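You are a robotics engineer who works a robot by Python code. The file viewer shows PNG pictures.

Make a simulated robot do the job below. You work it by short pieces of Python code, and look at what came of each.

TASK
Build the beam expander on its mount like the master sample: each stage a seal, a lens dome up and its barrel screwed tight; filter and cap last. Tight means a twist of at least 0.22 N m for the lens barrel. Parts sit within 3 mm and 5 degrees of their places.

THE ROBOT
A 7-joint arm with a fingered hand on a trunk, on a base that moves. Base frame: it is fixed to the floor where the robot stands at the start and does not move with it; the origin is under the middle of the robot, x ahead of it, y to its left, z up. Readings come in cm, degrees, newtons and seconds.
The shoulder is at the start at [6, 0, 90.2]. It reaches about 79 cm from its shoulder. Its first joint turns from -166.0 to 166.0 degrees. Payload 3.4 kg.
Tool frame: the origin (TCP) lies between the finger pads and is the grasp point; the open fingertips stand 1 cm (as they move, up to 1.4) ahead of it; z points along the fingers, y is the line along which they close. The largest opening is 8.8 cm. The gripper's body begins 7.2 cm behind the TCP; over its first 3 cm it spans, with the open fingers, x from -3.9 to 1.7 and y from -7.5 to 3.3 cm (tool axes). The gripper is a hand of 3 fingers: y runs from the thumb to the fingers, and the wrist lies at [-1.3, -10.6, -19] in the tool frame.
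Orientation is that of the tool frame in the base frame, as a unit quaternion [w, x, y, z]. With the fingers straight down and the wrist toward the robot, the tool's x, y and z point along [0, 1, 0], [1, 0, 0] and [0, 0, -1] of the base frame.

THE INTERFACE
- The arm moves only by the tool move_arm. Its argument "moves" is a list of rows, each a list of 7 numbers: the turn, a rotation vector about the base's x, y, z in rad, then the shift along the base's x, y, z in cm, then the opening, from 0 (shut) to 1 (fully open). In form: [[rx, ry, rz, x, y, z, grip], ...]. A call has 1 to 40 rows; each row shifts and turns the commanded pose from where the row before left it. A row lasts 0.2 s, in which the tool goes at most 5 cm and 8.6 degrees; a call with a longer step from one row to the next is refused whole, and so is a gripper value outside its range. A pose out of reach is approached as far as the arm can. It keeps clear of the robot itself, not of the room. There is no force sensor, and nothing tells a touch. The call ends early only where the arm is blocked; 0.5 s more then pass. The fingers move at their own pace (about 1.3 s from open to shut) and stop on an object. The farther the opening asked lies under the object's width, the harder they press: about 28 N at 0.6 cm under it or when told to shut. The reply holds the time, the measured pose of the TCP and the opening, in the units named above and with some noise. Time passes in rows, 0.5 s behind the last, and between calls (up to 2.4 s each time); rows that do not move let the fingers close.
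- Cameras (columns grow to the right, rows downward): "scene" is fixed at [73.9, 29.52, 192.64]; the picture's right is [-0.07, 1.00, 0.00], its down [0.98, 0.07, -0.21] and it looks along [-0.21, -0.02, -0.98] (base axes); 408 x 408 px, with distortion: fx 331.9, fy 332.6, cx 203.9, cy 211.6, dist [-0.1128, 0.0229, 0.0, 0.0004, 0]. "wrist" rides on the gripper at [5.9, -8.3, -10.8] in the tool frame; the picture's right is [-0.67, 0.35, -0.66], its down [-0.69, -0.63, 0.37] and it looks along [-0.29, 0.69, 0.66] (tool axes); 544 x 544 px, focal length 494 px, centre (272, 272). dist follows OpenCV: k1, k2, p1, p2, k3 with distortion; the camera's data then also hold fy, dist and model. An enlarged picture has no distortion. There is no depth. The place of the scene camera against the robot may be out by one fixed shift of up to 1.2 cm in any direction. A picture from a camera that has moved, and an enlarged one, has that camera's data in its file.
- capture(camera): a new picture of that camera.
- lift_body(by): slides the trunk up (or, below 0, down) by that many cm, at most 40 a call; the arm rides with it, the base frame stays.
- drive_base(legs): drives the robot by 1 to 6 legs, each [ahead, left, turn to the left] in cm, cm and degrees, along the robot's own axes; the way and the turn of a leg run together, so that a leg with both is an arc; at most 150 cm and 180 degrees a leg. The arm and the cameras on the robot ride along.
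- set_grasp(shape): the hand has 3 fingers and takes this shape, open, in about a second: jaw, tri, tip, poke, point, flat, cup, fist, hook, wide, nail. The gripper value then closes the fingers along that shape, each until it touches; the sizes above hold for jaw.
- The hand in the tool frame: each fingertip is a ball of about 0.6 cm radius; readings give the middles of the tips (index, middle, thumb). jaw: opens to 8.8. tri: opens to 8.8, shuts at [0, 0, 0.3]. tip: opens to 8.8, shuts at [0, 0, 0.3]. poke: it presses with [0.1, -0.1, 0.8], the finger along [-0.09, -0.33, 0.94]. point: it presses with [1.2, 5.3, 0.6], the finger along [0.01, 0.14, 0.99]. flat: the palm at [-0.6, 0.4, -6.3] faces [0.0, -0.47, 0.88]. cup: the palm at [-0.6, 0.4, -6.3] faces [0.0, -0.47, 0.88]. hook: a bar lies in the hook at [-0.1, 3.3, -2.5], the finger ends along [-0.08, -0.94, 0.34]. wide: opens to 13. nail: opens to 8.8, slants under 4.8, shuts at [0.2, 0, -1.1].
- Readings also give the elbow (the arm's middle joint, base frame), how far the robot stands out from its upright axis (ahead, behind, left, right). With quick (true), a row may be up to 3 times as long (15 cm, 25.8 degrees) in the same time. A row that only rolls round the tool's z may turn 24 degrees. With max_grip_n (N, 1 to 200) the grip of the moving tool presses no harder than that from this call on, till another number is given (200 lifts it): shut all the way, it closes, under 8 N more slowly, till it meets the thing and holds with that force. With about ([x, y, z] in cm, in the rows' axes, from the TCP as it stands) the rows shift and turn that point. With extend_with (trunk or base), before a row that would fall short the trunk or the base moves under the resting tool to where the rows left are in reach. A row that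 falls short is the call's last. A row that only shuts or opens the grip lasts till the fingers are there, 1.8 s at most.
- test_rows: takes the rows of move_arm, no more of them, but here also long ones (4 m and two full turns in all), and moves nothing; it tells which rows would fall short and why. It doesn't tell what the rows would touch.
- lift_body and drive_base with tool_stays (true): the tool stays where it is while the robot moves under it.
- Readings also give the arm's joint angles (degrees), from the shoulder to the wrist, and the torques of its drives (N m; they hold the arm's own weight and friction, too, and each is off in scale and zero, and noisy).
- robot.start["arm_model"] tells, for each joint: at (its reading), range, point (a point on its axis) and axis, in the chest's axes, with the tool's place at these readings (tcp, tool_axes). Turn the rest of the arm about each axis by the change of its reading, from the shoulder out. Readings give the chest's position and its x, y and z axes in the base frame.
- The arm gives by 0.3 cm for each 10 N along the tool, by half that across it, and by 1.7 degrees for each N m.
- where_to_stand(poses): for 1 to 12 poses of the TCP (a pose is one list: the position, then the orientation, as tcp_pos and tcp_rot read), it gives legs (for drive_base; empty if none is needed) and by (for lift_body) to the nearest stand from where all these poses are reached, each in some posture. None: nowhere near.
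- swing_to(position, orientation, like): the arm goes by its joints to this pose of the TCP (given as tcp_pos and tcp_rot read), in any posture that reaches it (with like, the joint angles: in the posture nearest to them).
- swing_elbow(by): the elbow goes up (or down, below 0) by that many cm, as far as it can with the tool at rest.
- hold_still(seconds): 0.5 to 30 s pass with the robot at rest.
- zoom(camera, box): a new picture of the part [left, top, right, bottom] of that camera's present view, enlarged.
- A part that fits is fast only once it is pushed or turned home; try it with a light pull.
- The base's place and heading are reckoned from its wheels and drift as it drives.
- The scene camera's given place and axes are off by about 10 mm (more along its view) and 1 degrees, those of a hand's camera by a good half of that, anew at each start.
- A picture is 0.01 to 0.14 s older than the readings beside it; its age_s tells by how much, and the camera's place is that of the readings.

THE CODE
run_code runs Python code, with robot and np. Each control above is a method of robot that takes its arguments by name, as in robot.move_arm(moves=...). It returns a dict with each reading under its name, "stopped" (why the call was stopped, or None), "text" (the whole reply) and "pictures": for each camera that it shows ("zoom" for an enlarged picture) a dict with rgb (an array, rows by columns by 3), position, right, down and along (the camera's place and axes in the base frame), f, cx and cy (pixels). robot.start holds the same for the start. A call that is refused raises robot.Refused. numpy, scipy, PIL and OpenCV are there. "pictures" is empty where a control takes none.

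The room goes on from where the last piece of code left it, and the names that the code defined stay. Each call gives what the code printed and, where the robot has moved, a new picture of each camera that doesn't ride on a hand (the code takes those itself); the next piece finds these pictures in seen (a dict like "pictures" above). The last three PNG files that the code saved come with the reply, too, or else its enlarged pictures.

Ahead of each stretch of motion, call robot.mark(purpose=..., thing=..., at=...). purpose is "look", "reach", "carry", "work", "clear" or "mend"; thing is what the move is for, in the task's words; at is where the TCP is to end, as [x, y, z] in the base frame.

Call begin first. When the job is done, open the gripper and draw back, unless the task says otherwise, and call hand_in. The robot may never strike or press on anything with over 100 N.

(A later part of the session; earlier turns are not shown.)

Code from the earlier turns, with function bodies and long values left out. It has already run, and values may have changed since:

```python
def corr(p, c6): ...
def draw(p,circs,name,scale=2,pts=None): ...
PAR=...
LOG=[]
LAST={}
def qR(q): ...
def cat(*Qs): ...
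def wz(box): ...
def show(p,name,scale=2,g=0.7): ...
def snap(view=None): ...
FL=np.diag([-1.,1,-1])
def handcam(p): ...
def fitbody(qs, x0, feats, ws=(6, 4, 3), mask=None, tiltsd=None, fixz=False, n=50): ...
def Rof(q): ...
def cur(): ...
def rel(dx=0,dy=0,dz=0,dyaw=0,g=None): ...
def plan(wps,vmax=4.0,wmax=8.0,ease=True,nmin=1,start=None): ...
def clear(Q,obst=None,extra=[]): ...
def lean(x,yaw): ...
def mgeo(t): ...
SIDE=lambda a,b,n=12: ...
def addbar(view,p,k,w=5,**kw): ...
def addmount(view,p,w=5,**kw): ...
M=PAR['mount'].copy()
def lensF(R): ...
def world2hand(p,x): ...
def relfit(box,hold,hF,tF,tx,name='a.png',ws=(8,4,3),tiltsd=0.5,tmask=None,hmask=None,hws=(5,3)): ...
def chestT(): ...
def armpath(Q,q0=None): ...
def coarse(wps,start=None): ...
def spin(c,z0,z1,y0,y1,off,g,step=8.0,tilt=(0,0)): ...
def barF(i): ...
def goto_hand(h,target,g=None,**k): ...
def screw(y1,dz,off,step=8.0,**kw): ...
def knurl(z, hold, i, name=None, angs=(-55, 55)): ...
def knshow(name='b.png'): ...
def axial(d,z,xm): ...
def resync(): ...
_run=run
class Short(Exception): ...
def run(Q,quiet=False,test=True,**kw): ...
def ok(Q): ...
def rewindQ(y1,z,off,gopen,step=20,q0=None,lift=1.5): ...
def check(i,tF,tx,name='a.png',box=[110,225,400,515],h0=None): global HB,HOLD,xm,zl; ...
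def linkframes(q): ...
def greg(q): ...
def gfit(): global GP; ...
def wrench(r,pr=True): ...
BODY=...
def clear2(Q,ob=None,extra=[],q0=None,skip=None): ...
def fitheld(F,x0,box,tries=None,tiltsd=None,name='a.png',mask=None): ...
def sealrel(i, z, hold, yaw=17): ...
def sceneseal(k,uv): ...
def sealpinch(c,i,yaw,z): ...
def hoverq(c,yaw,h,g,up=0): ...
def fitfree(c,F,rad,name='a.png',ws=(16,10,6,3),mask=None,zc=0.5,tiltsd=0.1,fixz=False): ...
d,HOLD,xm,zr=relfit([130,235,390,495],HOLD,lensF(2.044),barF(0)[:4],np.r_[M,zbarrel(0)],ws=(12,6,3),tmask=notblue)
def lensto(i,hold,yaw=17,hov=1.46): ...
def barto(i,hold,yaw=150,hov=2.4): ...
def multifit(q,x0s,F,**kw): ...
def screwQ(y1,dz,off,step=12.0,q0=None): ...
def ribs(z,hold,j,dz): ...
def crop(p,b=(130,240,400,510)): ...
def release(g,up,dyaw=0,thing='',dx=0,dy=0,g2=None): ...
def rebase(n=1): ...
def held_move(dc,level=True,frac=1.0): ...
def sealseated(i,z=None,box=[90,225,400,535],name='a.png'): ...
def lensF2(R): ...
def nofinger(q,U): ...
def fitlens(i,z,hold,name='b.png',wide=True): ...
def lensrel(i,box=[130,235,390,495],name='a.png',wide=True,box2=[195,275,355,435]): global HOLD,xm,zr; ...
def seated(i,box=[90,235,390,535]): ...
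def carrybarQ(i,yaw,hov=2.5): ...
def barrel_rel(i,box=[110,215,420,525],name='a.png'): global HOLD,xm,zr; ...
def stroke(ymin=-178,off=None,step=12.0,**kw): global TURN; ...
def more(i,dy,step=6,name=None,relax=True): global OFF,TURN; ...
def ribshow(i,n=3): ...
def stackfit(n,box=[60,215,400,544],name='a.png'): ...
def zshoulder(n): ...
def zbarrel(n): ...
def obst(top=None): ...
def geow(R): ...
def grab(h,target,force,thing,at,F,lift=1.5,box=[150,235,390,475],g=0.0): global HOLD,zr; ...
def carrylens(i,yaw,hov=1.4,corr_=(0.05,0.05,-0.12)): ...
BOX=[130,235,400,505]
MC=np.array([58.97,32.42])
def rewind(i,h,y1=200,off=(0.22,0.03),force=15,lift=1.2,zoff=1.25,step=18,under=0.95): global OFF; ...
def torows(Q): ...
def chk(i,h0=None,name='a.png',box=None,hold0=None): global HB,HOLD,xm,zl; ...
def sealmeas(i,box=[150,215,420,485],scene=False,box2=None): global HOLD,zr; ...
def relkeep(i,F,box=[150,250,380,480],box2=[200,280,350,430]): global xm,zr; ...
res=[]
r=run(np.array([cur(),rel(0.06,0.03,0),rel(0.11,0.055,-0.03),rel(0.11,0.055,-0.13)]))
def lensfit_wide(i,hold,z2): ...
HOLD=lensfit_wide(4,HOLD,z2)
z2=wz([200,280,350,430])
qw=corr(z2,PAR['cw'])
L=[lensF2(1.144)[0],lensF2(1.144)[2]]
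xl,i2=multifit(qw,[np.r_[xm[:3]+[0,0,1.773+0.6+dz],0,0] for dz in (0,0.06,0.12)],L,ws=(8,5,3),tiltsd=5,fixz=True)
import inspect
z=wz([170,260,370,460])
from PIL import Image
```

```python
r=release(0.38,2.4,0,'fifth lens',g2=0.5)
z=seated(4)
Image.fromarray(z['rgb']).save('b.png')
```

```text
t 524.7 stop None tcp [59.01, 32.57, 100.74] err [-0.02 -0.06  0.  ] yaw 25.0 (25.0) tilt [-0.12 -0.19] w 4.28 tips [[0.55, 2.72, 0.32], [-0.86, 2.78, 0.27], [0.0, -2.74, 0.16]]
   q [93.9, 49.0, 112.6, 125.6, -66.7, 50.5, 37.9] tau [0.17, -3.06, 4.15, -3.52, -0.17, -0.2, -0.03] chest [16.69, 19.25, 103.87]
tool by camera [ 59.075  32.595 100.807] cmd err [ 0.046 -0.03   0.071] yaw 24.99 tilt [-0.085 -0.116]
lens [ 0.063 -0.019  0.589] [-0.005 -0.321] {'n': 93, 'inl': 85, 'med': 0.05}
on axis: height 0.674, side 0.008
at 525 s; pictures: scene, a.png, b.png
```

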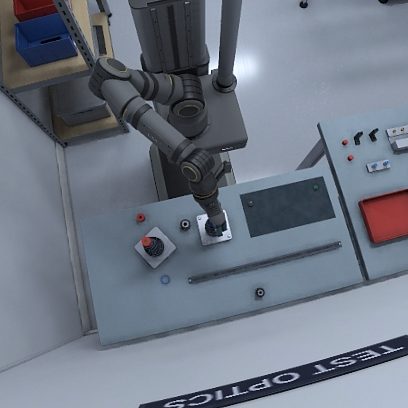

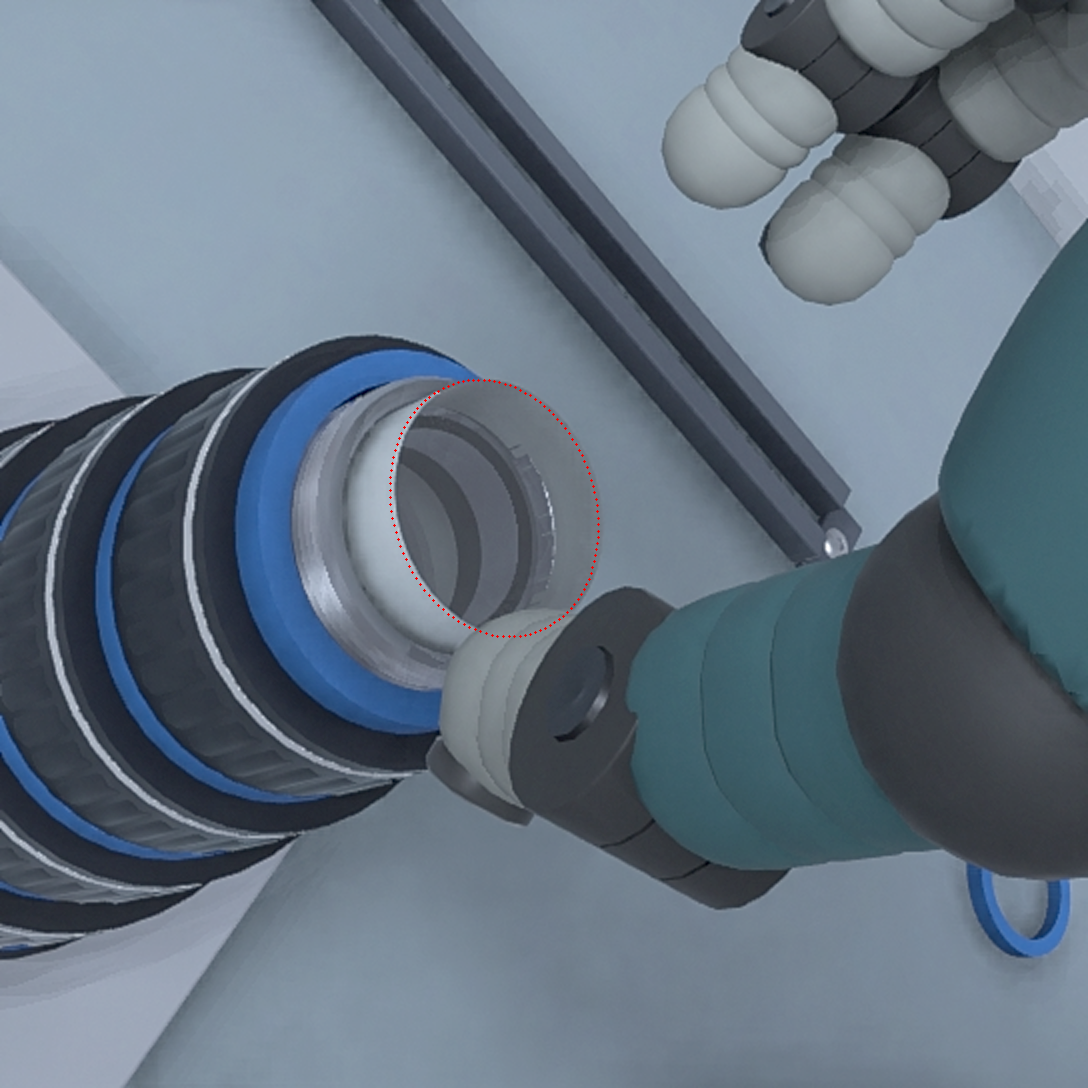

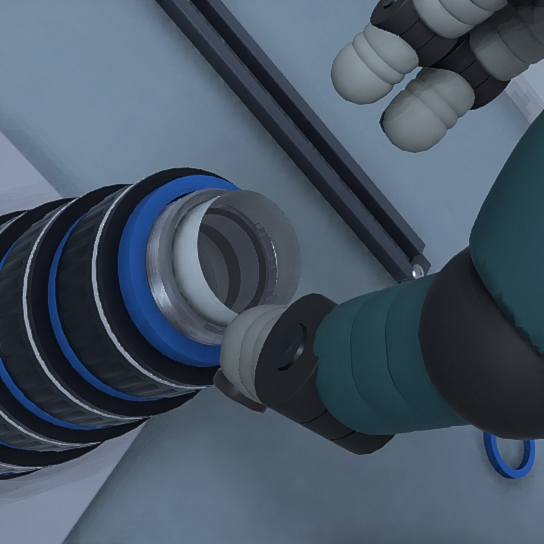

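```python
LENSON=1
print({k:(np.round(v,2) if isinstance(v,np.ndarray) else v) for k,v in PAR.items() if k in('barF','barC','seal6','lensa','scap')})
print(list(PAR.keys()))
c=np.r_[58.84,22.83,85.03]
for y in (0,10,17,25,35):
    q=hoverq(c,y,(0.2,-0.05,-1.3),(3.5+1.3)/8.8,2.9)
    q0=cur()
    W=[np.r_[q0[0]-0.1,q0[1]-4.5,q0[2]+0.1,q0[3]+(y-q0[3])*0.3,q[4],0,0],np.r_[q[:2]+[0,0.5],q0[2]-3.5,y+(q0[3]-y)*0.2,q[4],0,0],q]
    Q=plan(W,vmax=3.5);qg=q.copy();qg[2]-=2.9
    print(y,q,clear2(cat(Q,np.array([q,qg])),skip=(2,len(Q)+2)),ok(Q))
```

```text
{'seal6': array([77.05, 17.63]), 'scap': array([ 66.94,  13.5 , 103.08]), 'lensa': array([50.08, 43.9 ]), 'barF': array([58.84, 22.83]), 'barC': array([78.96, 48.12])}
['cw', 'cs', 'zt', 'sealh', 'sealT', 'seal1', 'seal2', 'seal3', 'seal4', 'seal5', 'seal6', 'railh', 'v_w1', 'scap', 'v_w2', 'sealRs', 'v_w3', 'v_w4', 'v_w5', 'v_w6', 'v_w13', 'v_w17', 'lensR', 'lensz', 'lensc', 'lensf', 'lensd', 'lensb', 'lense', 'lensa', 'barA', 'barB', 'barE', 'barD', 'barF', 'barC', 'mount', 'mz', 'bar', 'mnt', 'v_w16', 'v_w18', 'v_w21', 'v_w22', 'v_w23', 'v_w24', 'v_wrist']
0 [58.89  23.03  89.23   0.     0.545  0.     0.   ] ('n', 8, 'sample', (5.9, 8, [0, 3.5, -4]), 'stack', (2.3, 0, [0, np.float64(3.0), 0.0]), 'forearm', (11.2, 8), 'ikerr', 0.0, array([  95.,   41.,   85.,  141., -107.,   36.,   87.])) True
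10 [58.855 23.036 89.23  10.     0.545  0.     0.   ] ('n', 8, 'sample', (6.5, 8, [0, 3.5, -4]), 'stack', (2.2, 0, [0, np.float64(3.0), 0.0]), 'forearm', (12.1, 8), 'ikerr', 0.0, array([  99.,   46.,   85.,  140., -105.,   32.,   70.])) True
17 [58.829 23.036 89.23  17.     0.545  0.     0.   ] ('n', 8, 'sample', (6.9, 8, [0, 3.5, -4]), 'stack', (2.1, 0, [0, np.float64(3.0), 0.0]), 'forearm', (12.8, 8), 'ikerr', 0.0, array([ 101.,   50.,   85.,  139., -100.,   30.,   56.])) True
25 [58.801 23.032 89.23  25.     0.545  0.     0.   ] ('n', 8, 'sample', (6.9, 8, [-0.6, -0.5, -7]), 'stack', (2.0, 0, [0, np.float64(3.0), 0.0]), 'forearm', (12.7, 8), 'ikerr', 0.0, array([102.,  55.,  85., 137., -92.,  29.,  38.])) True
35 [58.766 23.023 89.23  35.     0.545  0.     0.   ] ('n', 8, 'sample', (6.8, 8, [-0.6, -0.5, -7]), 'stack', (1.9, 0, [0, np.float64(3.0), 0.0]), 'forearm', (11.4, 8), 'ikerr', 0.0, array([103.,  62.,  86., 134., -81.,  32.,  15.])) True
at 525 s; pictures: scene
```

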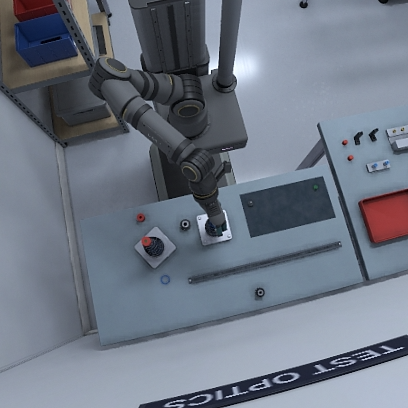

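```python
print(BODY)
y=17.;q=hoverq(c,y,(0.2,-0.05,-1.3),(3.5+1.3)/8.8,2.9);q0=cur()
W=[np.r_[q0[0]-0.1,q0[1]-4.5,q0[2]-0.1,q0[3]+(y-q0[3])*0.3,q[4],0,0],np.r_[q[:2]+[0,0.7],q0[2]-4.5,y+(q0[3]-y)*0.2,q[4],0,0],q]
Q=plan(W,vmax=3.5);qg=q.copy();qg[2]-=2.9
print([clear(np.array([s]),obst()[1:])[0] for s in list(Q)+[qg]])
assert min(clear(np.array([s]),obst()[1:])[0] for s in list(Q)+[qg])>1.5
robot.mark(purpose='reach',thing='fifth lens barrel',at=list(map(float,qg[:3])))
r=run(Q)
x,h,z=fitfree(c,barF(4),3.2,zc=1.2)
print(r['elbow'])
```

```text
[([5.9, -8.3, -10.8], 2.3), ([4, -8.5, -13], 1.8), ([-0.6, -0.5, -7], 2.8), ([-0.8, -3.5, -10], 3.2), ([-1, -6.5, -13.5], 3.9), ([-1.3, -10.6, -19], 4.8), ([0, -4.5, -5], 1.5), ([0, 3.5, -4], 2.0)]
[1.3, 1.1, 1.9, 3.4, 4.6, 4.6, 4.6, 4.5, 4.1]
Traceback (most recent call last):
  File "code215", line 6, in <module>
    assert min(clear(np.array([s]),obst()[1:])[0] for s in list(Q)+[qg])>1.5
           ^^^^^^^^^^^^^^^^^^^^^^^^^^^^^^^^^^^^^^^^^^^^^^^^^^^^^^^^^^^^^^^^^
AssertionError
at 525 s; pictures: none, as the robot has not moved
```

```python
robot.mark(purpose='reach',thing='fifth lens barrel',at=list(map(float,qg[:3])))
r=run(Q)
x,h,z=fitfree(c,barF(4),3.2,zc=1.2)
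print(r['elbow'])
```

```text
t 526.6 stop None tcp [58.82, 23.0, 89.34] err [-0.01 -0.04  0.11] yaw 17.4 (17.0) tilt [-0.16 -0.02] w 4.68 tips [[0.49, 3.05, 0.25], [-0.89, 3.05, 0.27], [0.08, -3.03, 0.19]]
   q [104.9, 53.3, 93.5, 137.8, -89.4, 35.5, 45.9] tau [0.02, -4.81, 3.98, -2.16, -0.29, -0.28, 0.03] chest [16.68, 19.23, 103.84]
tool by camera [58.87  22.916 89.388] cmd err [ 0.041 -0.12   0.158] yaw 17.44 tilt [-0.132 -0.044]
world [58.872 22.765 85.062] {'n': 251, 'inl': 244, 'med': 0.24} hand [ 0.102 -0.118 -4.32 ]
[26.34, 0.35, 119.61]
at 527 s; pictures: scene, a.png
```

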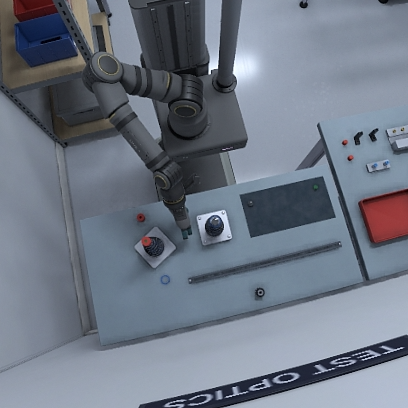

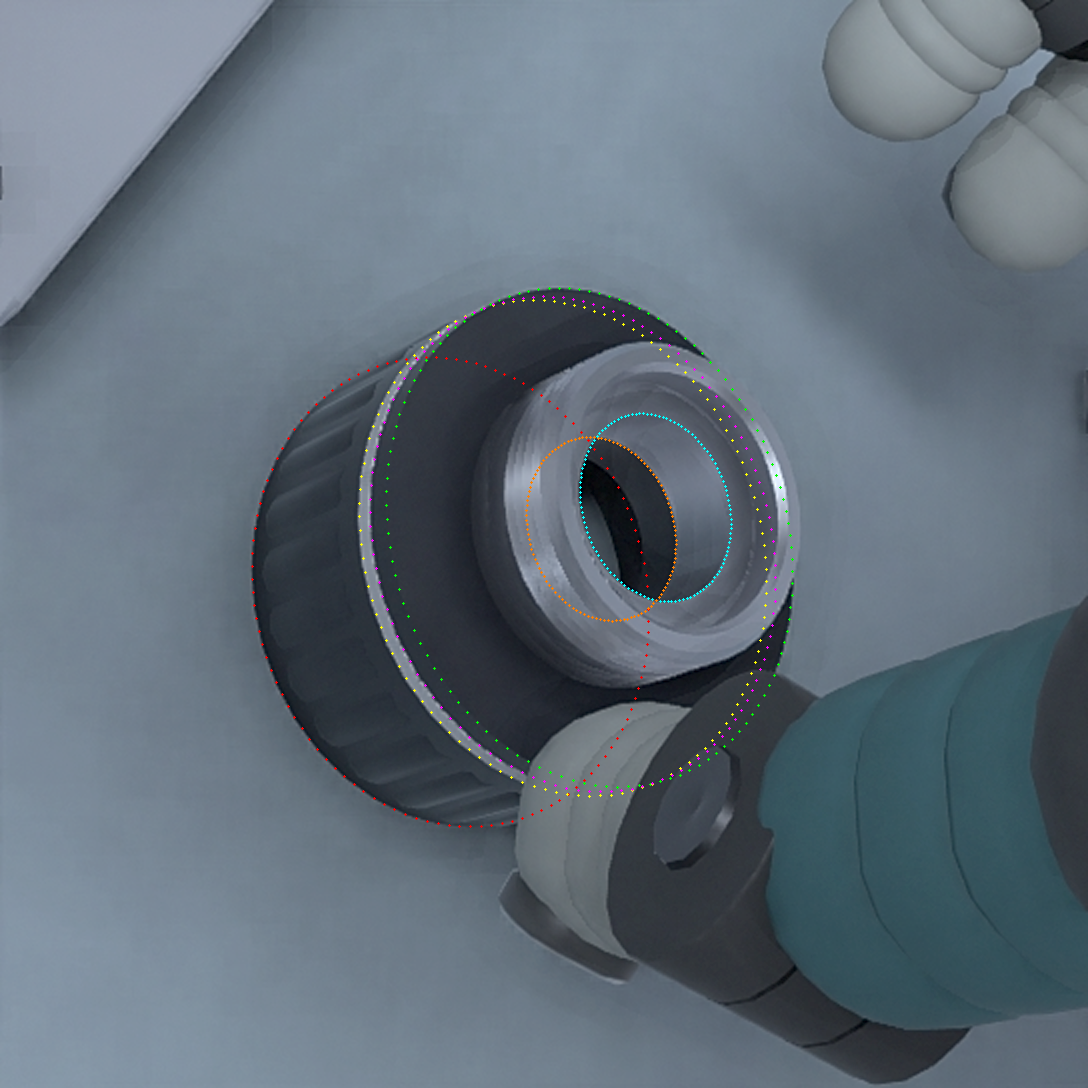

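```python
R=1.75;print(geow(R))
grab(h,(0.13,-0.05,-1.28),13,'fifth lens barrel',[M[0],M[1],zshoulder(4)+2.1],barF(4),lift=2.0,box=[150,235,400,485],g=(geow(R)-0.95)/8.8)
print(HOLD)
Q=carrybarQ(4,200.);print(np.round(Q,1));print(clear2(Q,skip=(0,len(Q)-4)),ok(Q))
```

```text
3.386984577506068
[58.756 23.043 86.19  17.     0.545  0.     0.   ]
t 529.5 stop None tcp [58.81, 22.94, 86.27] err [ 0.05 -0.1   0.08] yaw 17.4 (17.0) tilt [-0.16 -0.02] w 2.98 tips [[0.39, 1.96, 0.33], [-0.97, 2.09, 0.37], [0.0, -1.97, 0.21]]
   q [101.2, 53.2, 86.0, 139.0, -99.8, 32.3, 53.8] tau [0.36, -4.73, 4.14, -2.11, -0.2, -0.21, -0.03] chest [16.69, 19.23, 103.84]
t 530.5 stop None tcp [58.79, 22.99, 88.28] err [ 0.03 -0.05  0.09] yaw 17.4 (17.0) tilt [-0.16 -0.02] w 2.88 tips [[0.39, 1.96, 0.33], [-0.97, 2.09, 0.37], [0.0, -1.97, 0.21]]
   q [103.8, 52.1, 91.1, 138.6, -92.4, 33.5, 48.9] tau [0.01, -4.39, 4.48, -2.54, -0.19, -0.14, -0.02] chest [16.69, 19.23, 103.84]
tool by camera [58.641 23.081 88.319] cmd err [-0.116  0.039  0.129] yaw 17.43 tilt [-0.286  0.004]
held [ 0.24   0.138 -1.245] [-0.645  0.211] {'n': 205, 'inl': 199, 'med': 0.25}
[ 0.24   0.138 -1.245 -0.011  0.004]
[[ 58.8  23.   88.2  17.    0.3   0.    0. ]
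 [ 58.8  23.3  89.6  21.4   0.3   0.    0. ]
 [ 58.8  23.8  92.2  29.3   0.3   0.    0. ]
 [ 58.8  24.3  94.5  37.3   0.3   0.    0. ]
 [ 58.8  24.7  96.1  45.2   0.3   0.    0. ]
 [ 58.9  25.1  97.   53.2   0.3   0.    0. ]
 [ 58.9  25.5  97.8  61.2   0.3   0.    0. ]
 [ 58.9  25.8  98.6  69.1   0.3   0.    0. ]
 [ 58.9  26.1  99.2  77.1   0.3   0.    0. ]
 [ 58.9  26.4  99.9  85.    0.3   0.    0. ]
 [ 58.9  26.6 100.4  93.    0.3   0.    0. ]
 [ 58.9  26.9 100.9 100.9   0.3   0.    0. ]
 [ 58.9  27.2 101.3 108.9   0.3   0.    0. ]
 [ 59.   27.5 101.6 116.9   0.3   0.    0. ]
 [ 59.   27.8 101.8 124.8   0.3   0.    0. ]
 [ 59.   28.1 102.  132.8   0.3   0.    0. ]
 [ 59.   28.5 102.  140.7   0.3   0.    0. ]
 [ 59.   29.  102.  148.7   0.3   0.    0. ]
 [ 59.1  29.7 102.  156.6   0.3   0.    0. ]
 [ 59.1  30.5 101.9 164.6   0.3   0.    0. ]
 [ 59.1  31.2 101.7 172.5   0.3   0.    0. ]
 [ 59.2  31.8 101.6 180.5   0.3   0.    0. ]
 [ 59.2  32.2 101.4 188.5   0.3   0.    0. ]
 [ 59.2  32.2 100.9 196.4   0.3   0.    0. ]
 [ 59.2  32.2 100.4 200.    0.3   0.    0. ]]
('n', 24, 'sample', (7.1, 0, [0, 3.5, -4]), 'stack', (1.4, 9, [0, np.float64(1.818492288753034), 0.0]), 'forearm', (13.2, 9), 'ikerr', 2.19, array([  26.,   44.,   50.,   68.,  -22.,  115., -162.])) True
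at 531 s; pictures: scene, a.png
```

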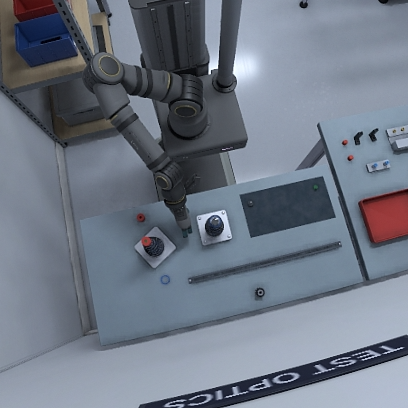

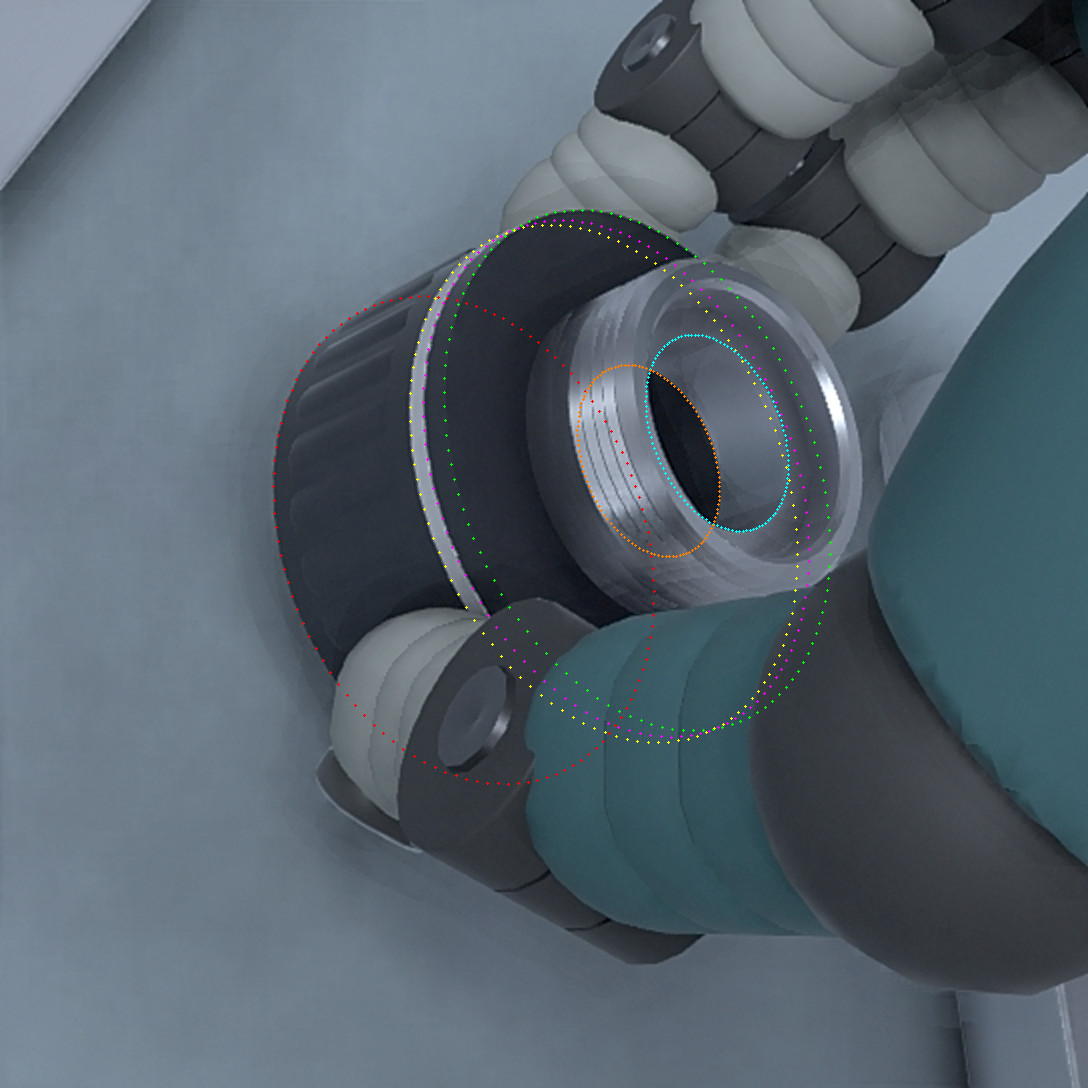

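```python
r=run(Q);print(r['elbow'])
d=barrel_rel(4,box=BOX)
```

```text
t 535.8 stop None tcp [59.12, 32.18, 100.49] err [-0.06 -0.06  0.07] yaw 200.4 (200.0) tilt [ 0.19 -0.13] w 2.92 tips [[0.39, 1.96, 0.33], [-0.85, 2.08, 0.28], [0.0, -1.97, 0.21]]
   q [11.6, 36.9, 22.4, 67.8, -9.6, 114.5, -173.5] tau [0.81, -10.64, 1.28, -3.73, -0.11, 0.51, 0.0] chest [16.72, 19.29, 103.91]
[40.14, 23.98, 122.89]
tool by camera [ 59.028  32.131 100.567] cmd err [-0.154 -0.111  0.149] yaw -159.54 tilt [0.077 0.051]
target [58.814 32.187 94.878] {'n': 131, 'inl': 128, 'med': 0.2} held [ 0.308  0.158 -1.312] [-0.555  0.427] {'n': 206, 'inl': 196, 'med': 0.41}
rel to shoulder [-0.134  0.186  2.597] lean [ 0.681 -0.387]
at 536 s; pictures: scene, a.png
```

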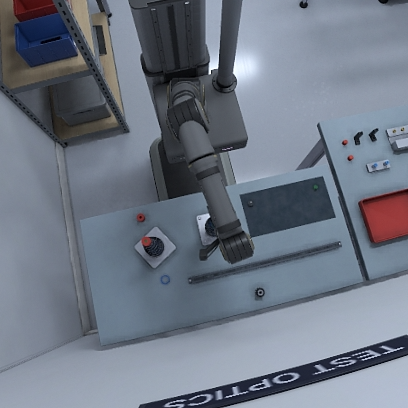

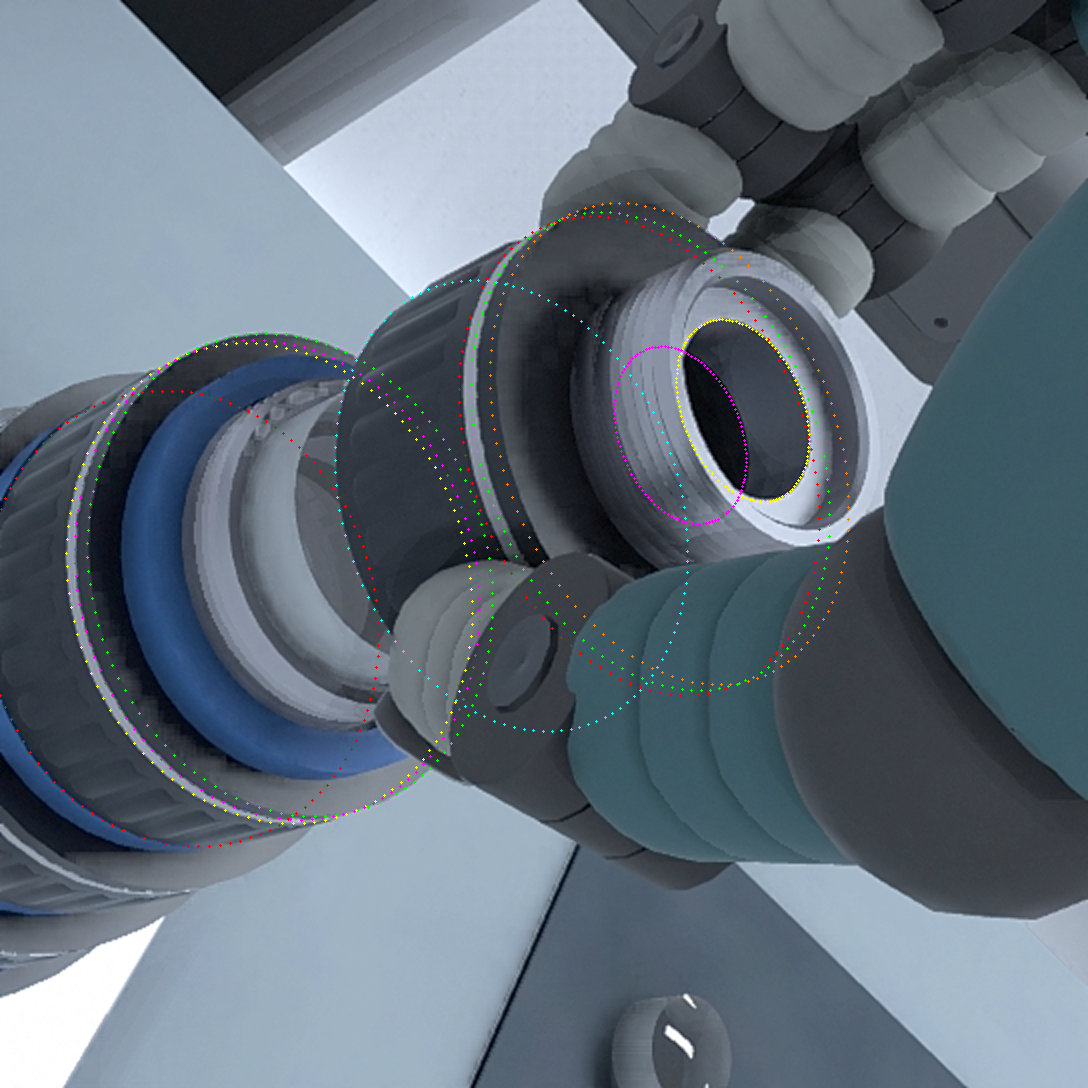

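```python
q1=rel(-d[0],-d[1],-0.6);q2=rel(-d[0],-d[1],1.12-d[2])
r=run(plan([q1,q2],vmax=0.8))
d=barrel_rel(4,box=BOX)
```

```text
t 536.7 stop None tcp [59.47, 32.1, 99.13] err [0.15 0.04 0.19] yaw 200.4 (200.0) tilt [ 0.12 -0.22] w 2.92 tips [[0.39, 1.96, 0.33], [-0.85, 2.08, 0.28], [0.0, -1.97, 0.21]]
   q [13.5, 38.3, 25.0, 68.8, -11.3, 112.6, -172.7] tau [0.79, -10.89, 1.09, -3.75, -0.06, 0.54, -0.03] chest [16.73, 19.29, 103.89]
tool by camera [59.363 32.049 99.088] cmd err [ 0.047 -0.008  0.147] yaw -159.70 tilt [ 0.22  -0.052]
target [58.879 32.318 94.829] {'n': 118, 'inl': 114, 'med': 0.24} held [ 0.301  0.166 -1.316] [-0.394  0.701] {'n': 190, 'inl': 180, 'med': 0.26}
rel to shoulder [ 0.134 -0.039  1.161] lean [ 0.62  -0.809]
at 537 s; pictures: scene, a.png
```

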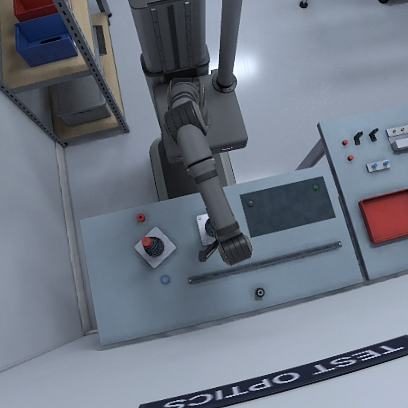

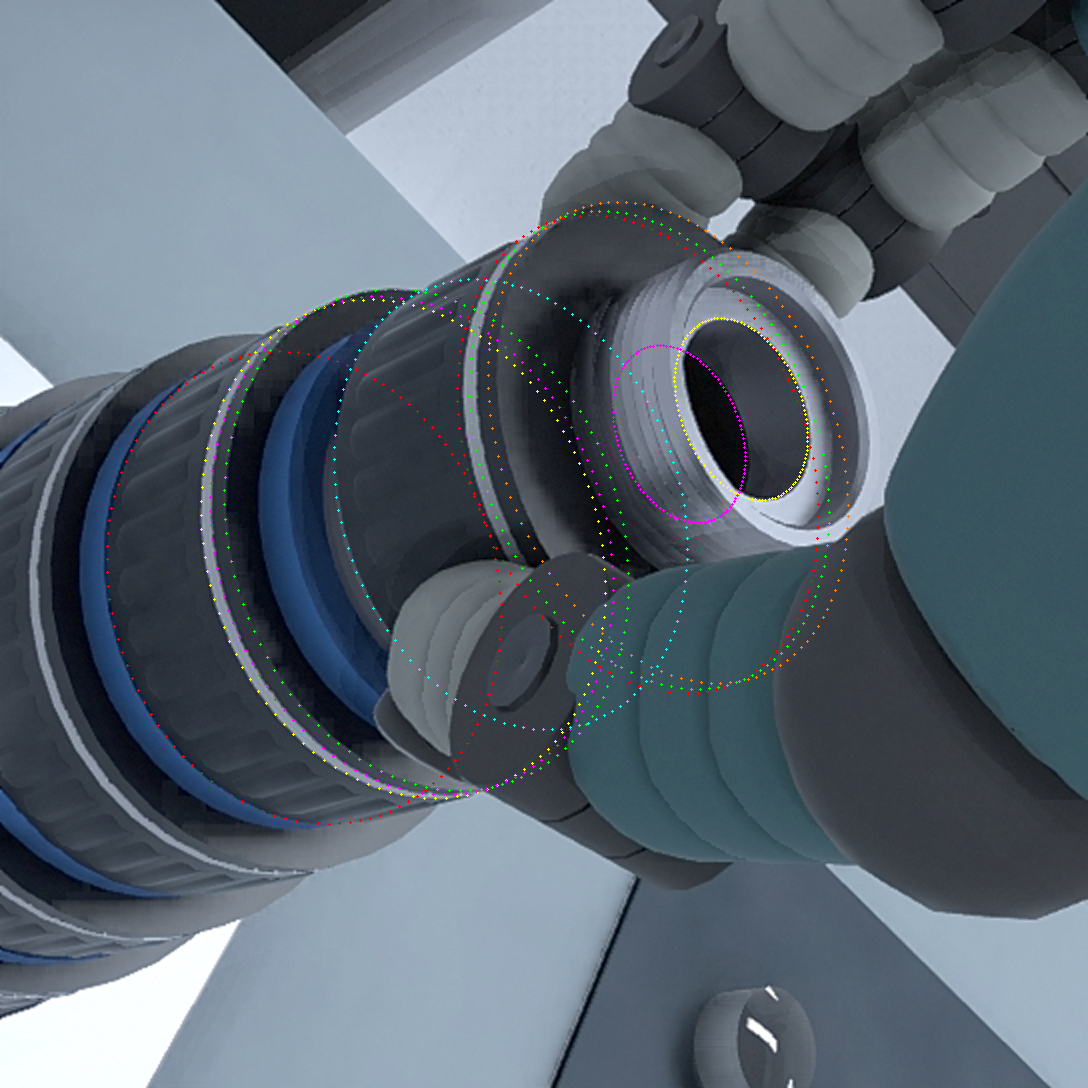

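```python
q1=rel(-0.10,0.03,-0.1);q2=rel(-0.10,0.03,-0.47)
r=run(plan([q1,q2],vmax=0.25,ease=False));wrench(r)
chk(4,0.8)
```

```text
t 537.6 stop None tcp [59.24, 31.97, 98.59] err [ 0.02 -0.12  0.12] yaw 200.4 (200.0) tilt [ 0.12 -0.22] w 2.88 tips [[0.39, 1.96, 0.33], [-0.85, 2.08, 0.28], [0.0, -1.97, 0.21]]
   q [13.6, 38.3, 25.0, 69.8, -11.3, 111.8, -172.5] tau [0.45, -10.25, 1.6, -3.73, 0.07, 0.24, 0.0] chest [16.72, 19.28, 103.89]
t 537.6 hand pushes (tool x,y,z) N [-0.8 -0.8  1.5] clockwise twist 0.08 +- 0.07
tool by camera [59.155 31.998 98.658] cmd err [-0.062 -0.088  0.188] yaw -159.62 tilt [ 0.189 -0.144]
target [58.814 32.235 94.834] {'n': 117, 'inl': 114, 'med': 0.23} held [ 0.35   0.226 -1.331] [0.247 0.587] {'n': 175, 'inl': 164, 'med': 0.28} rel [-0.085  0.016  0.712]
on axis: height 0.825, side 0.005
at 538 s; pictures: scene, a.png
```

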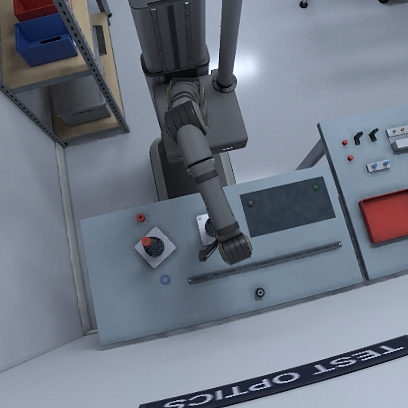

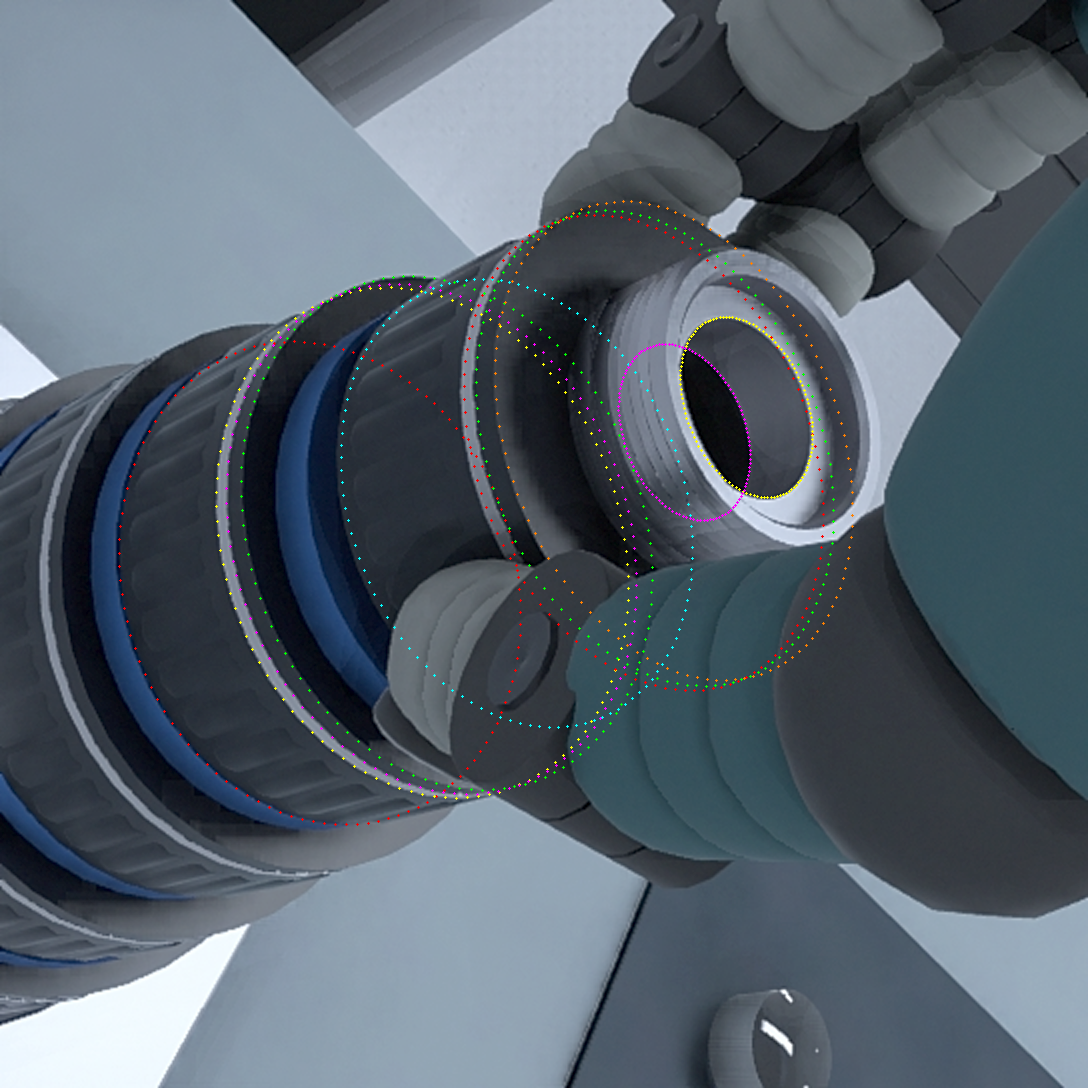

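```python
q0=cur()
for H in (HOLD[:2],[0.30,0.16],[0.24,0.138]): print(q0[:2]+(Rof(q0)@FL@np.r_[H,0])[:2])
print(MC,q0, zshoulder(4)+0.8+1.3)
```

```text
[58.884 32.338]
[58.963 32.314]
[59.005 32.265]
[58.97 32.42] [ 59.216  32.087  98.471 200.      0.277   0.      0.   ] 98.77279268522119
at 538 s; pictures: none, as the robot has not moved
```

```python
MC=np.array([58.96,32.35]);OFF=np.array([0.31,0.17]);TURN=0;ZC=-0.24;KN=[]
robot.mark(purpose='work',thing='fifth lens barrel',at=[float(MC[0]),float(MC[1]),98.1])
r=stroke();print(r['elbow']);chk(4)
```

```text
stroke 200.0 -> -178.0
t 544.4 stop None tcp [59.16, 31.95, 98.53] err [ 0.02 -0.1   0.17] yaw -174.9 (-178.0) tilt [ 0.5 -0.3] w 2.87 tips [[0.39, 1.96, 0.33], [-0.79, 2.11, 0.19], [0.0, -1.97, 0.21]]
   q [151.9, -44.9, 130.8, 70.5, 28.3, 114.9, 172.7] tau [-0.32, 9.81, -2.66, -3.09, 0.23, 0.43, 0.0] chest [16.73, 19.42, 103.98]
Traceback (most recent call last):
  File "code222", line 3, in <module>
    r=stroke();print(r['elbow']);chk(4)
  File "code156", line 11, in stroke
    print('stroke',cur()[3],'->',y1);TURN+=cur()[3]-y1;r=run(Q,**kw);wrench(r);print('turned',TURN);return r
                                                         ~~~^^^^^^^^
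  File "code70", line 17, in run
    report(r);raise Short(r['text'])
              ^^^^^^^^^^^^^^^^^^^^^^
Short: time: 544.4
tcp_pos: [59.16, 31.95, 98.53]
tcp_rot: [-0.001, 0.738, -0.675, 0.005]
gripper_width: 2.87
shape: jaw
fingertips: [[0.39, 1.96, 0.33], [-0.79, 2.11, 0.19], [0.0, -1.97, 0.21]]
joint angles: [151.9, -44.9, 130.8, 70.5, 28.3, 114.9, 172.7]
joint torques: [-0.32, 9.81, -2.66, -3.09, 0.23, 0.43, 0.0]
elbow: [38.44, 33.3, 120.93]
joints allow a turn about the tool's z of: [0.0, -360.0]
trunk travel left (down, up): [-51.3, 7.7]
robot x, y, heading: [16.85, 19.19, 16.7]
stands out: [60.6, 26.3, 26.3, 27.8]
chest position: [16.73, 19.42, 103.98]
chest axes: [[0.9573, 0.289, 0.0001], [-0.289, 0.9573, -0.0005], [-0.0002, 0.0005, 1.0]]
at 544 s; pictures: scene
```

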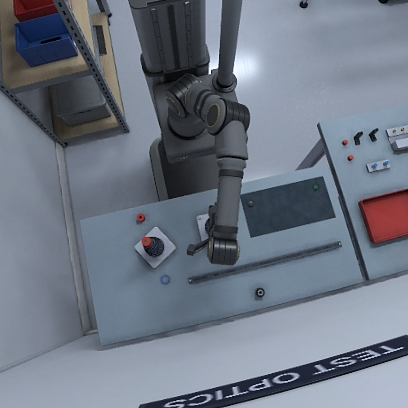

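```python
wrench(LAST);chk(4)
print(type(LOG[-1]), len(LOG))
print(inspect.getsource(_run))
for L in LOG[-48:]:
    try:
        r_=L if isinstance(L,dict) else [a for a in L if isinstance(a,dict)][0]
        R_=qR(r_['tcp_rot']);print(r_['time'],r_['tcp_pos'],round(np.degrees(np.arctan2(R_[1,1],R_[0,1])),1),r_['gripper_width'],r_['joint angles'])
    except Exception as e: print(e);break
```

```text
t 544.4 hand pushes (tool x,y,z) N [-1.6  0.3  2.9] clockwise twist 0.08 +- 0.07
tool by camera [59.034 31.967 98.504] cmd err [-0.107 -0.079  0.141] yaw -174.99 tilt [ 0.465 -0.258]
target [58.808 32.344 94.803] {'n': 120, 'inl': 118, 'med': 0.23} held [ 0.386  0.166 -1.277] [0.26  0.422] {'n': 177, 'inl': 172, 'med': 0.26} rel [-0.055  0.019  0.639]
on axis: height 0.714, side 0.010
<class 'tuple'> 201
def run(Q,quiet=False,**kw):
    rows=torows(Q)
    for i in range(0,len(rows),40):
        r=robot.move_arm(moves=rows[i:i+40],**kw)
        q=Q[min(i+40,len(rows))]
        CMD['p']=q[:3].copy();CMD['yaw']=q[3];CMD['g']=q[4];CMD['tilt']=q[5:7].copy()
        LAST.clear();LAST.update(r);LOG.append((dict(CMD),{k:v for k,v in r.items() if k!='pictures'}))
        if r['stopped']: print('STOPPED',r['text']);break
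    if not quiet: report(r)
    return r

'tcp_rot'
at 544 s; pictures: a.png
```

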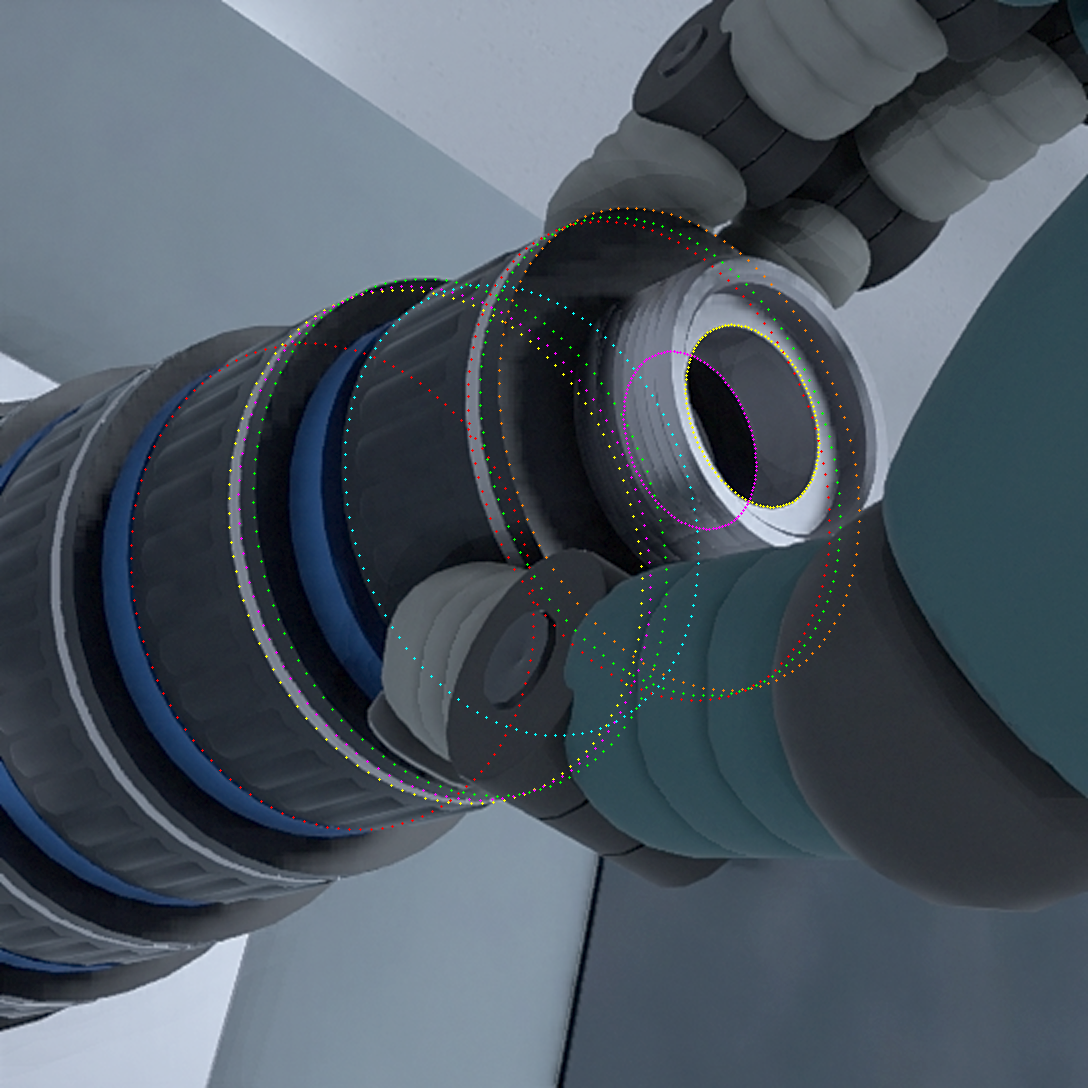

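```python
for cm,r_ in LOG[-48:]:
    R_=qR(r_['tcp_rot']);print(r_['time'],r_['tcp_pos'],round(cm['yaw']),round(np.degrees(np.arctan2(R_[1,1],R_[0,1])),1),r_['gripper_width'],r_['joint angles'])
TURN=375
Q=rewindQ(200,zshoulder(4)+0.70+1.25+ZC,(0.15,0.05),(3.5+1.5)/8.8,18,lift=1.2)
print(len(Q),robot.test_rows(moves=torows(Q)[:40])['text'])
```

```text
407.0 [58.97, 32.37, 96.25] 45 45.2 2.35 [7.1, -1.3, -4.7, 126.5, 46.6, 33.7, -74.8]
409.2 [59.0, 32.36, 98.58] 45 45.2 4.73 [7.1, -3.9, -4.1, 124.2, 39.9, 36.6, -67.4]
411.5 [75.11, 54.81, 89.24] 42 42.4 5.27 [-14.0, 51.4, -2.9, 62.2, 18.9, 31.5, -25.6]
414.3 [74.98, 54.46, 86.16] 42 42.4 3.35 [-13.0, 53.7, -1.3, 64.1, 19.5, 27.2, -27.5]
415.1 [74.88, 54.5, 88.22] 42 42.4 3.33 [-13.5, 51.8, -2.0, 63.6, 19.0, 29.5, -26.3]
419.9 [59.11, 32.25, 98.38] 200 -160.0 3.39 [18.6, 40.1, 33.6, 70.6, -14.9, 111.7, -168.7]
420.9 [59.05, 32.09, 96.66] 200 -160.0 3.39 [19.0, 40.8, 33.3, 72.6, -15.3, 109.2, -168.8]
421.8 [59.06, 32.06, 96.38] 200 -160.0 3.41 [18.9, 41.1, 33.3, 72.9, -15.4, 108.6, -168.7]
428.9 [59.0, 32.09, 96.29] -178 -177.7 3.37 [146.6, -51.9, 119.5, 73.1, 37.5, 115.2, 169.1]
436.7 [59.08, 32.2, 96.46] 200 -160.0 3.37 [34.6, 55.5, 66.4, 72.5, -34.0, 115.4, -153.4]
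443.8 [59.09, 31.97, 96.45] -178 -178.1 3.4 [147.0, -51.4, 120.2, 73.1, 36.8, 115.0, 169.7]
451.6 [58.98, 32.1, 96.4] 200 -160.0 3.46 [35.3, 56.3, 67.8, 73.0, -34.9, 115.5, -152.5]
458.6 [58.92, 32.04, 96.47] -178 -177.9 3.35 [146.8, -51.9, 119.6, 72.9, 37.3, 115.5, 169.2]
466.5 [58.97, 32.06, 96.19] 200 -159.8 2.61 [35.5, 56.3, 67.7, 73.2, -34.8, 115.4, -152.8]
471.9 [59.65, 32.17, 96.02] -85 -84.2 3.01 [120.4, -30.3, 124.5, 99.8, -11.1, 73.4, 111.1]
473.4 [59.71, 31.94, 96.03] -107 -106.7 2.8 [127.3, -40.6, 122.7, 88.6, 1.5, 87.2, 119.8]
474.9 [59.81, 31.45, 96.02] -129 -128.5 2.82 [134.2, -47.2, 121.0, 80.4, 12.5, 99.2, 131.7]
476.3 [59.43, 31.17, 96.07] -151 -150.9 2.72 [141.3, -50.5, 120.6, 75.0, 22.9, 108.5, 147.1]
481.1 [59.1, 32.32, 96.02] -70 -69.7 2.9 [111.8, -24.8, 119.2, 107.8, -17.2, 64.2, 103.9]
482.4 [59.14, 32.26, 96.1] -86 -85.1 2.97 [117.9, -32.3, 120.9, 99.7, -8.4, 74.0, 109.6]
483.6 [59.11, 32.21, 96.12] -102 -100.8 3.07 [123.6, -37.7, 122.0, 92.5, -1.4, 83.7, 117.5]
484.7 [59.17, 32.11, 96.13] -118 -116.8 3.07 [129.1, -43.6, 121.2, 85.2, 7.0, 93.2, 125.4]
487.4 [59.09, 32.34, 99.58] -104 -103.8 8.07 [123.9, -36.3, 119.8, 87.9, -1.5, 90.4, 117.3]
491.8 [64.9, 0.97, 96.59] 14 14.2 8.21 [109.3, 81.0, 103.4, 100.0, -75.5, 64.7, -4.9]
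494.4 [78.08, 0.56, 86.94] 20 20.0 4.27 [78.9, 88.4, 93.1, 60.9, -75.2, 59.4, -24.7]
496.3 [77.89, 0.5, 84.64] 20 20.0 4.35 [79.7, 90.2, 91.2, 62.2, -75.8, 56.6, -24.9]
497.6 [77.71, 0.51, 84.58] 20 20.0 2.97 [79.7, 90.3, 91.1, 62.2, -75.8, 56.6, -25.0]
498.5 [77.81, 0.5, 86.17] 20 20.0 2.76 [79.9, 89.0, 90.8, 62.6, -74.7, 56.9, -24.7]
503.0 [59.16, 32.26, 98.0] 10 10.3 2.71 [95.6, 47.4, 108.1, 129.0, -69.2, 45.1, 56.4]
503.9 [59.16, 32.28, 97.46] 10 10.2 2.71 [97.1, 50.3, 106.8, 131.4, -72.3, 41.0, 58.7]
504.6 [58.89, 32.34, 97.1] 10 10.2 2.73 [97.5, 50.3, 106.9, 131.9, -72.5, 40.7, 59.0]
505.6 [59.13, 32.49, 96.61] 10 10.3 2.61 [96.9, 49.9, 105.5, 132.2, -73.5, 39.5, 59.7]
508.3 [59.13, 32.44, 100.39] 16 16.3 6.15 [94.3, 44.8, 113.0, 127.1, -69.8, 50.8, 50.5]
512.6 [52.58, 59.8, 88.45] 40 40.3 3.51 [15.7, 43.0, 64.1, 109.8, -89.6, 39.0, 76.0]
515.1 [52.68, 60.17, 86.5] 40 40.3 1.85 [13.3, 46.2, 61.5, 109.2, -94.8, 39.0, 79.9]
515.9 [52.73, 60.05, 87.96] 40 40.3 1.76 [14.6, 44.5, 63.3, 109.1, -91.3, 39.4, 77.0]
518.9 [58.83, 32.7, 99.37] 25 25.0 1.77 [93.8, 48.9, 110.9, 127.6, -68.6, 48.4, 39.7]
520.1 [58.79, 32.52, 98.74] 25 24.9 1.77 [94.3, 47.2, 110.5, 129.1, -71.2, 46.6, 41.7]
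521.7 [58.94, 32.64, 98.61] 25 24.9 1.55 [94.3, 47.0, 110.3, 129.5, -71.5, 46.2, 42.0]
522.8 [58.99, 32.68, 98.55] 25 24.9 1.26 [94.0, 46.9, 109.9, 129.4, -71.7, 46.0, 42.2]
524.7 [59.01, 32.57, 100.74] 25 25.0 4.28 [93.9, 49.0, 112.6, 125.6, -66.7, 50.5, 37.9]
526.6 [58.82, 23.0, 89.34] 17 17.4 4.68 [104.9, 53.3, 93.5, 137.8, -89.4, 35.5, 45.9]
529.5 [58.81, 22.94, 86.27] 17 17.4 2.98 [101.2, 53.2, 86.0, 139.0, -99.8, 32.3, 53.8]
530.5 [58.79, 22.99, 88.28] 17 17.4 2.88 [103.8, 52.1, 91.1, 138.6, -92.4, 33.5, 48.9]
535.8 [59.12, 32.18, 100.49] 200 -159.6 2.92 [11.6, 36.9, 22.4, 67.8, -9.6, 114.5, -173.5]
536.7 [59.47, 32.1, 99.13] 200 -159.6 2.92 [13.5, 38.3, 25.0, 68.8, -11.3, 112.6, -172.7]
537.6 [59.24, 31.97, 98.59] 200 -159.6 2.88 [13.6, 38.3, 25.0, 69.8, -11.3, 111.8, -172.5]
544.4 [59.16, 31.95, 98.53] -178 -174.9 2.87 [151.9, -44.9, 130.8, 70.5, 28.3, 114.9, 172.7]
28 every row is in reach
fingertips at the last pose, as now bent (base frame): [[57.4, 30.9, 98.1], [56.8, 32.1, 98.1], [60.8, 32.9, 98.2]]
at 544 s; pictures: scene
```

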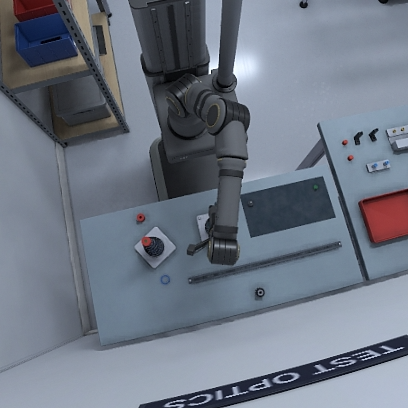

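```python
r=rewind(4,0.70,y1=200,off=(0.15,0.05),force=13)
chk(4,name=None)
print(HOLD)
```

```text
t 552.6 stop None tcp [58.98, 32.28, 98.44] err [-0.08  0.05  0.06] yaw 202.7 (200.0) tilt [-0.03  0.16] w 2.88 tips [[0.39, 1.96, 0.33], [-1.0, 1.93, 0.2], [-0.01, -2.1, 0.21]]
   q [29.8, 47.5, 56.1, 71.0, -27.1, 115.5, -161.5] tau [0.44, -10.46, 3.25, -3.12, 0.16, 0.71, 0.02] chest [16.63, 19.32, 103.87]
t 552.6 hand pushes (tool x,y,z) N [-0.6  0.7 -0.7] clockwise twist 0.07 +- 0.07
tool by camera [58.855 32.187 98.394] cmd err [-0.203 -0.039  0.011] yaw -157.12 tilt [0.054 0.131]
target [58.728 32.252 94.794] {'n': 115, 'inl': 111, 'med': 0.23} held [ 0.098  0.063 -1.196] [0.149 0.481] {'n': 181, 'inl': 178, 'med': 0.23} rel [-0.065  0.006  0.624]
on axis: height 0.708, side 0.007
[ 0.098  0.063 -1.196  0.009 -0.004]
at 553 s; pictures: scene, 1171_zoom.png
```

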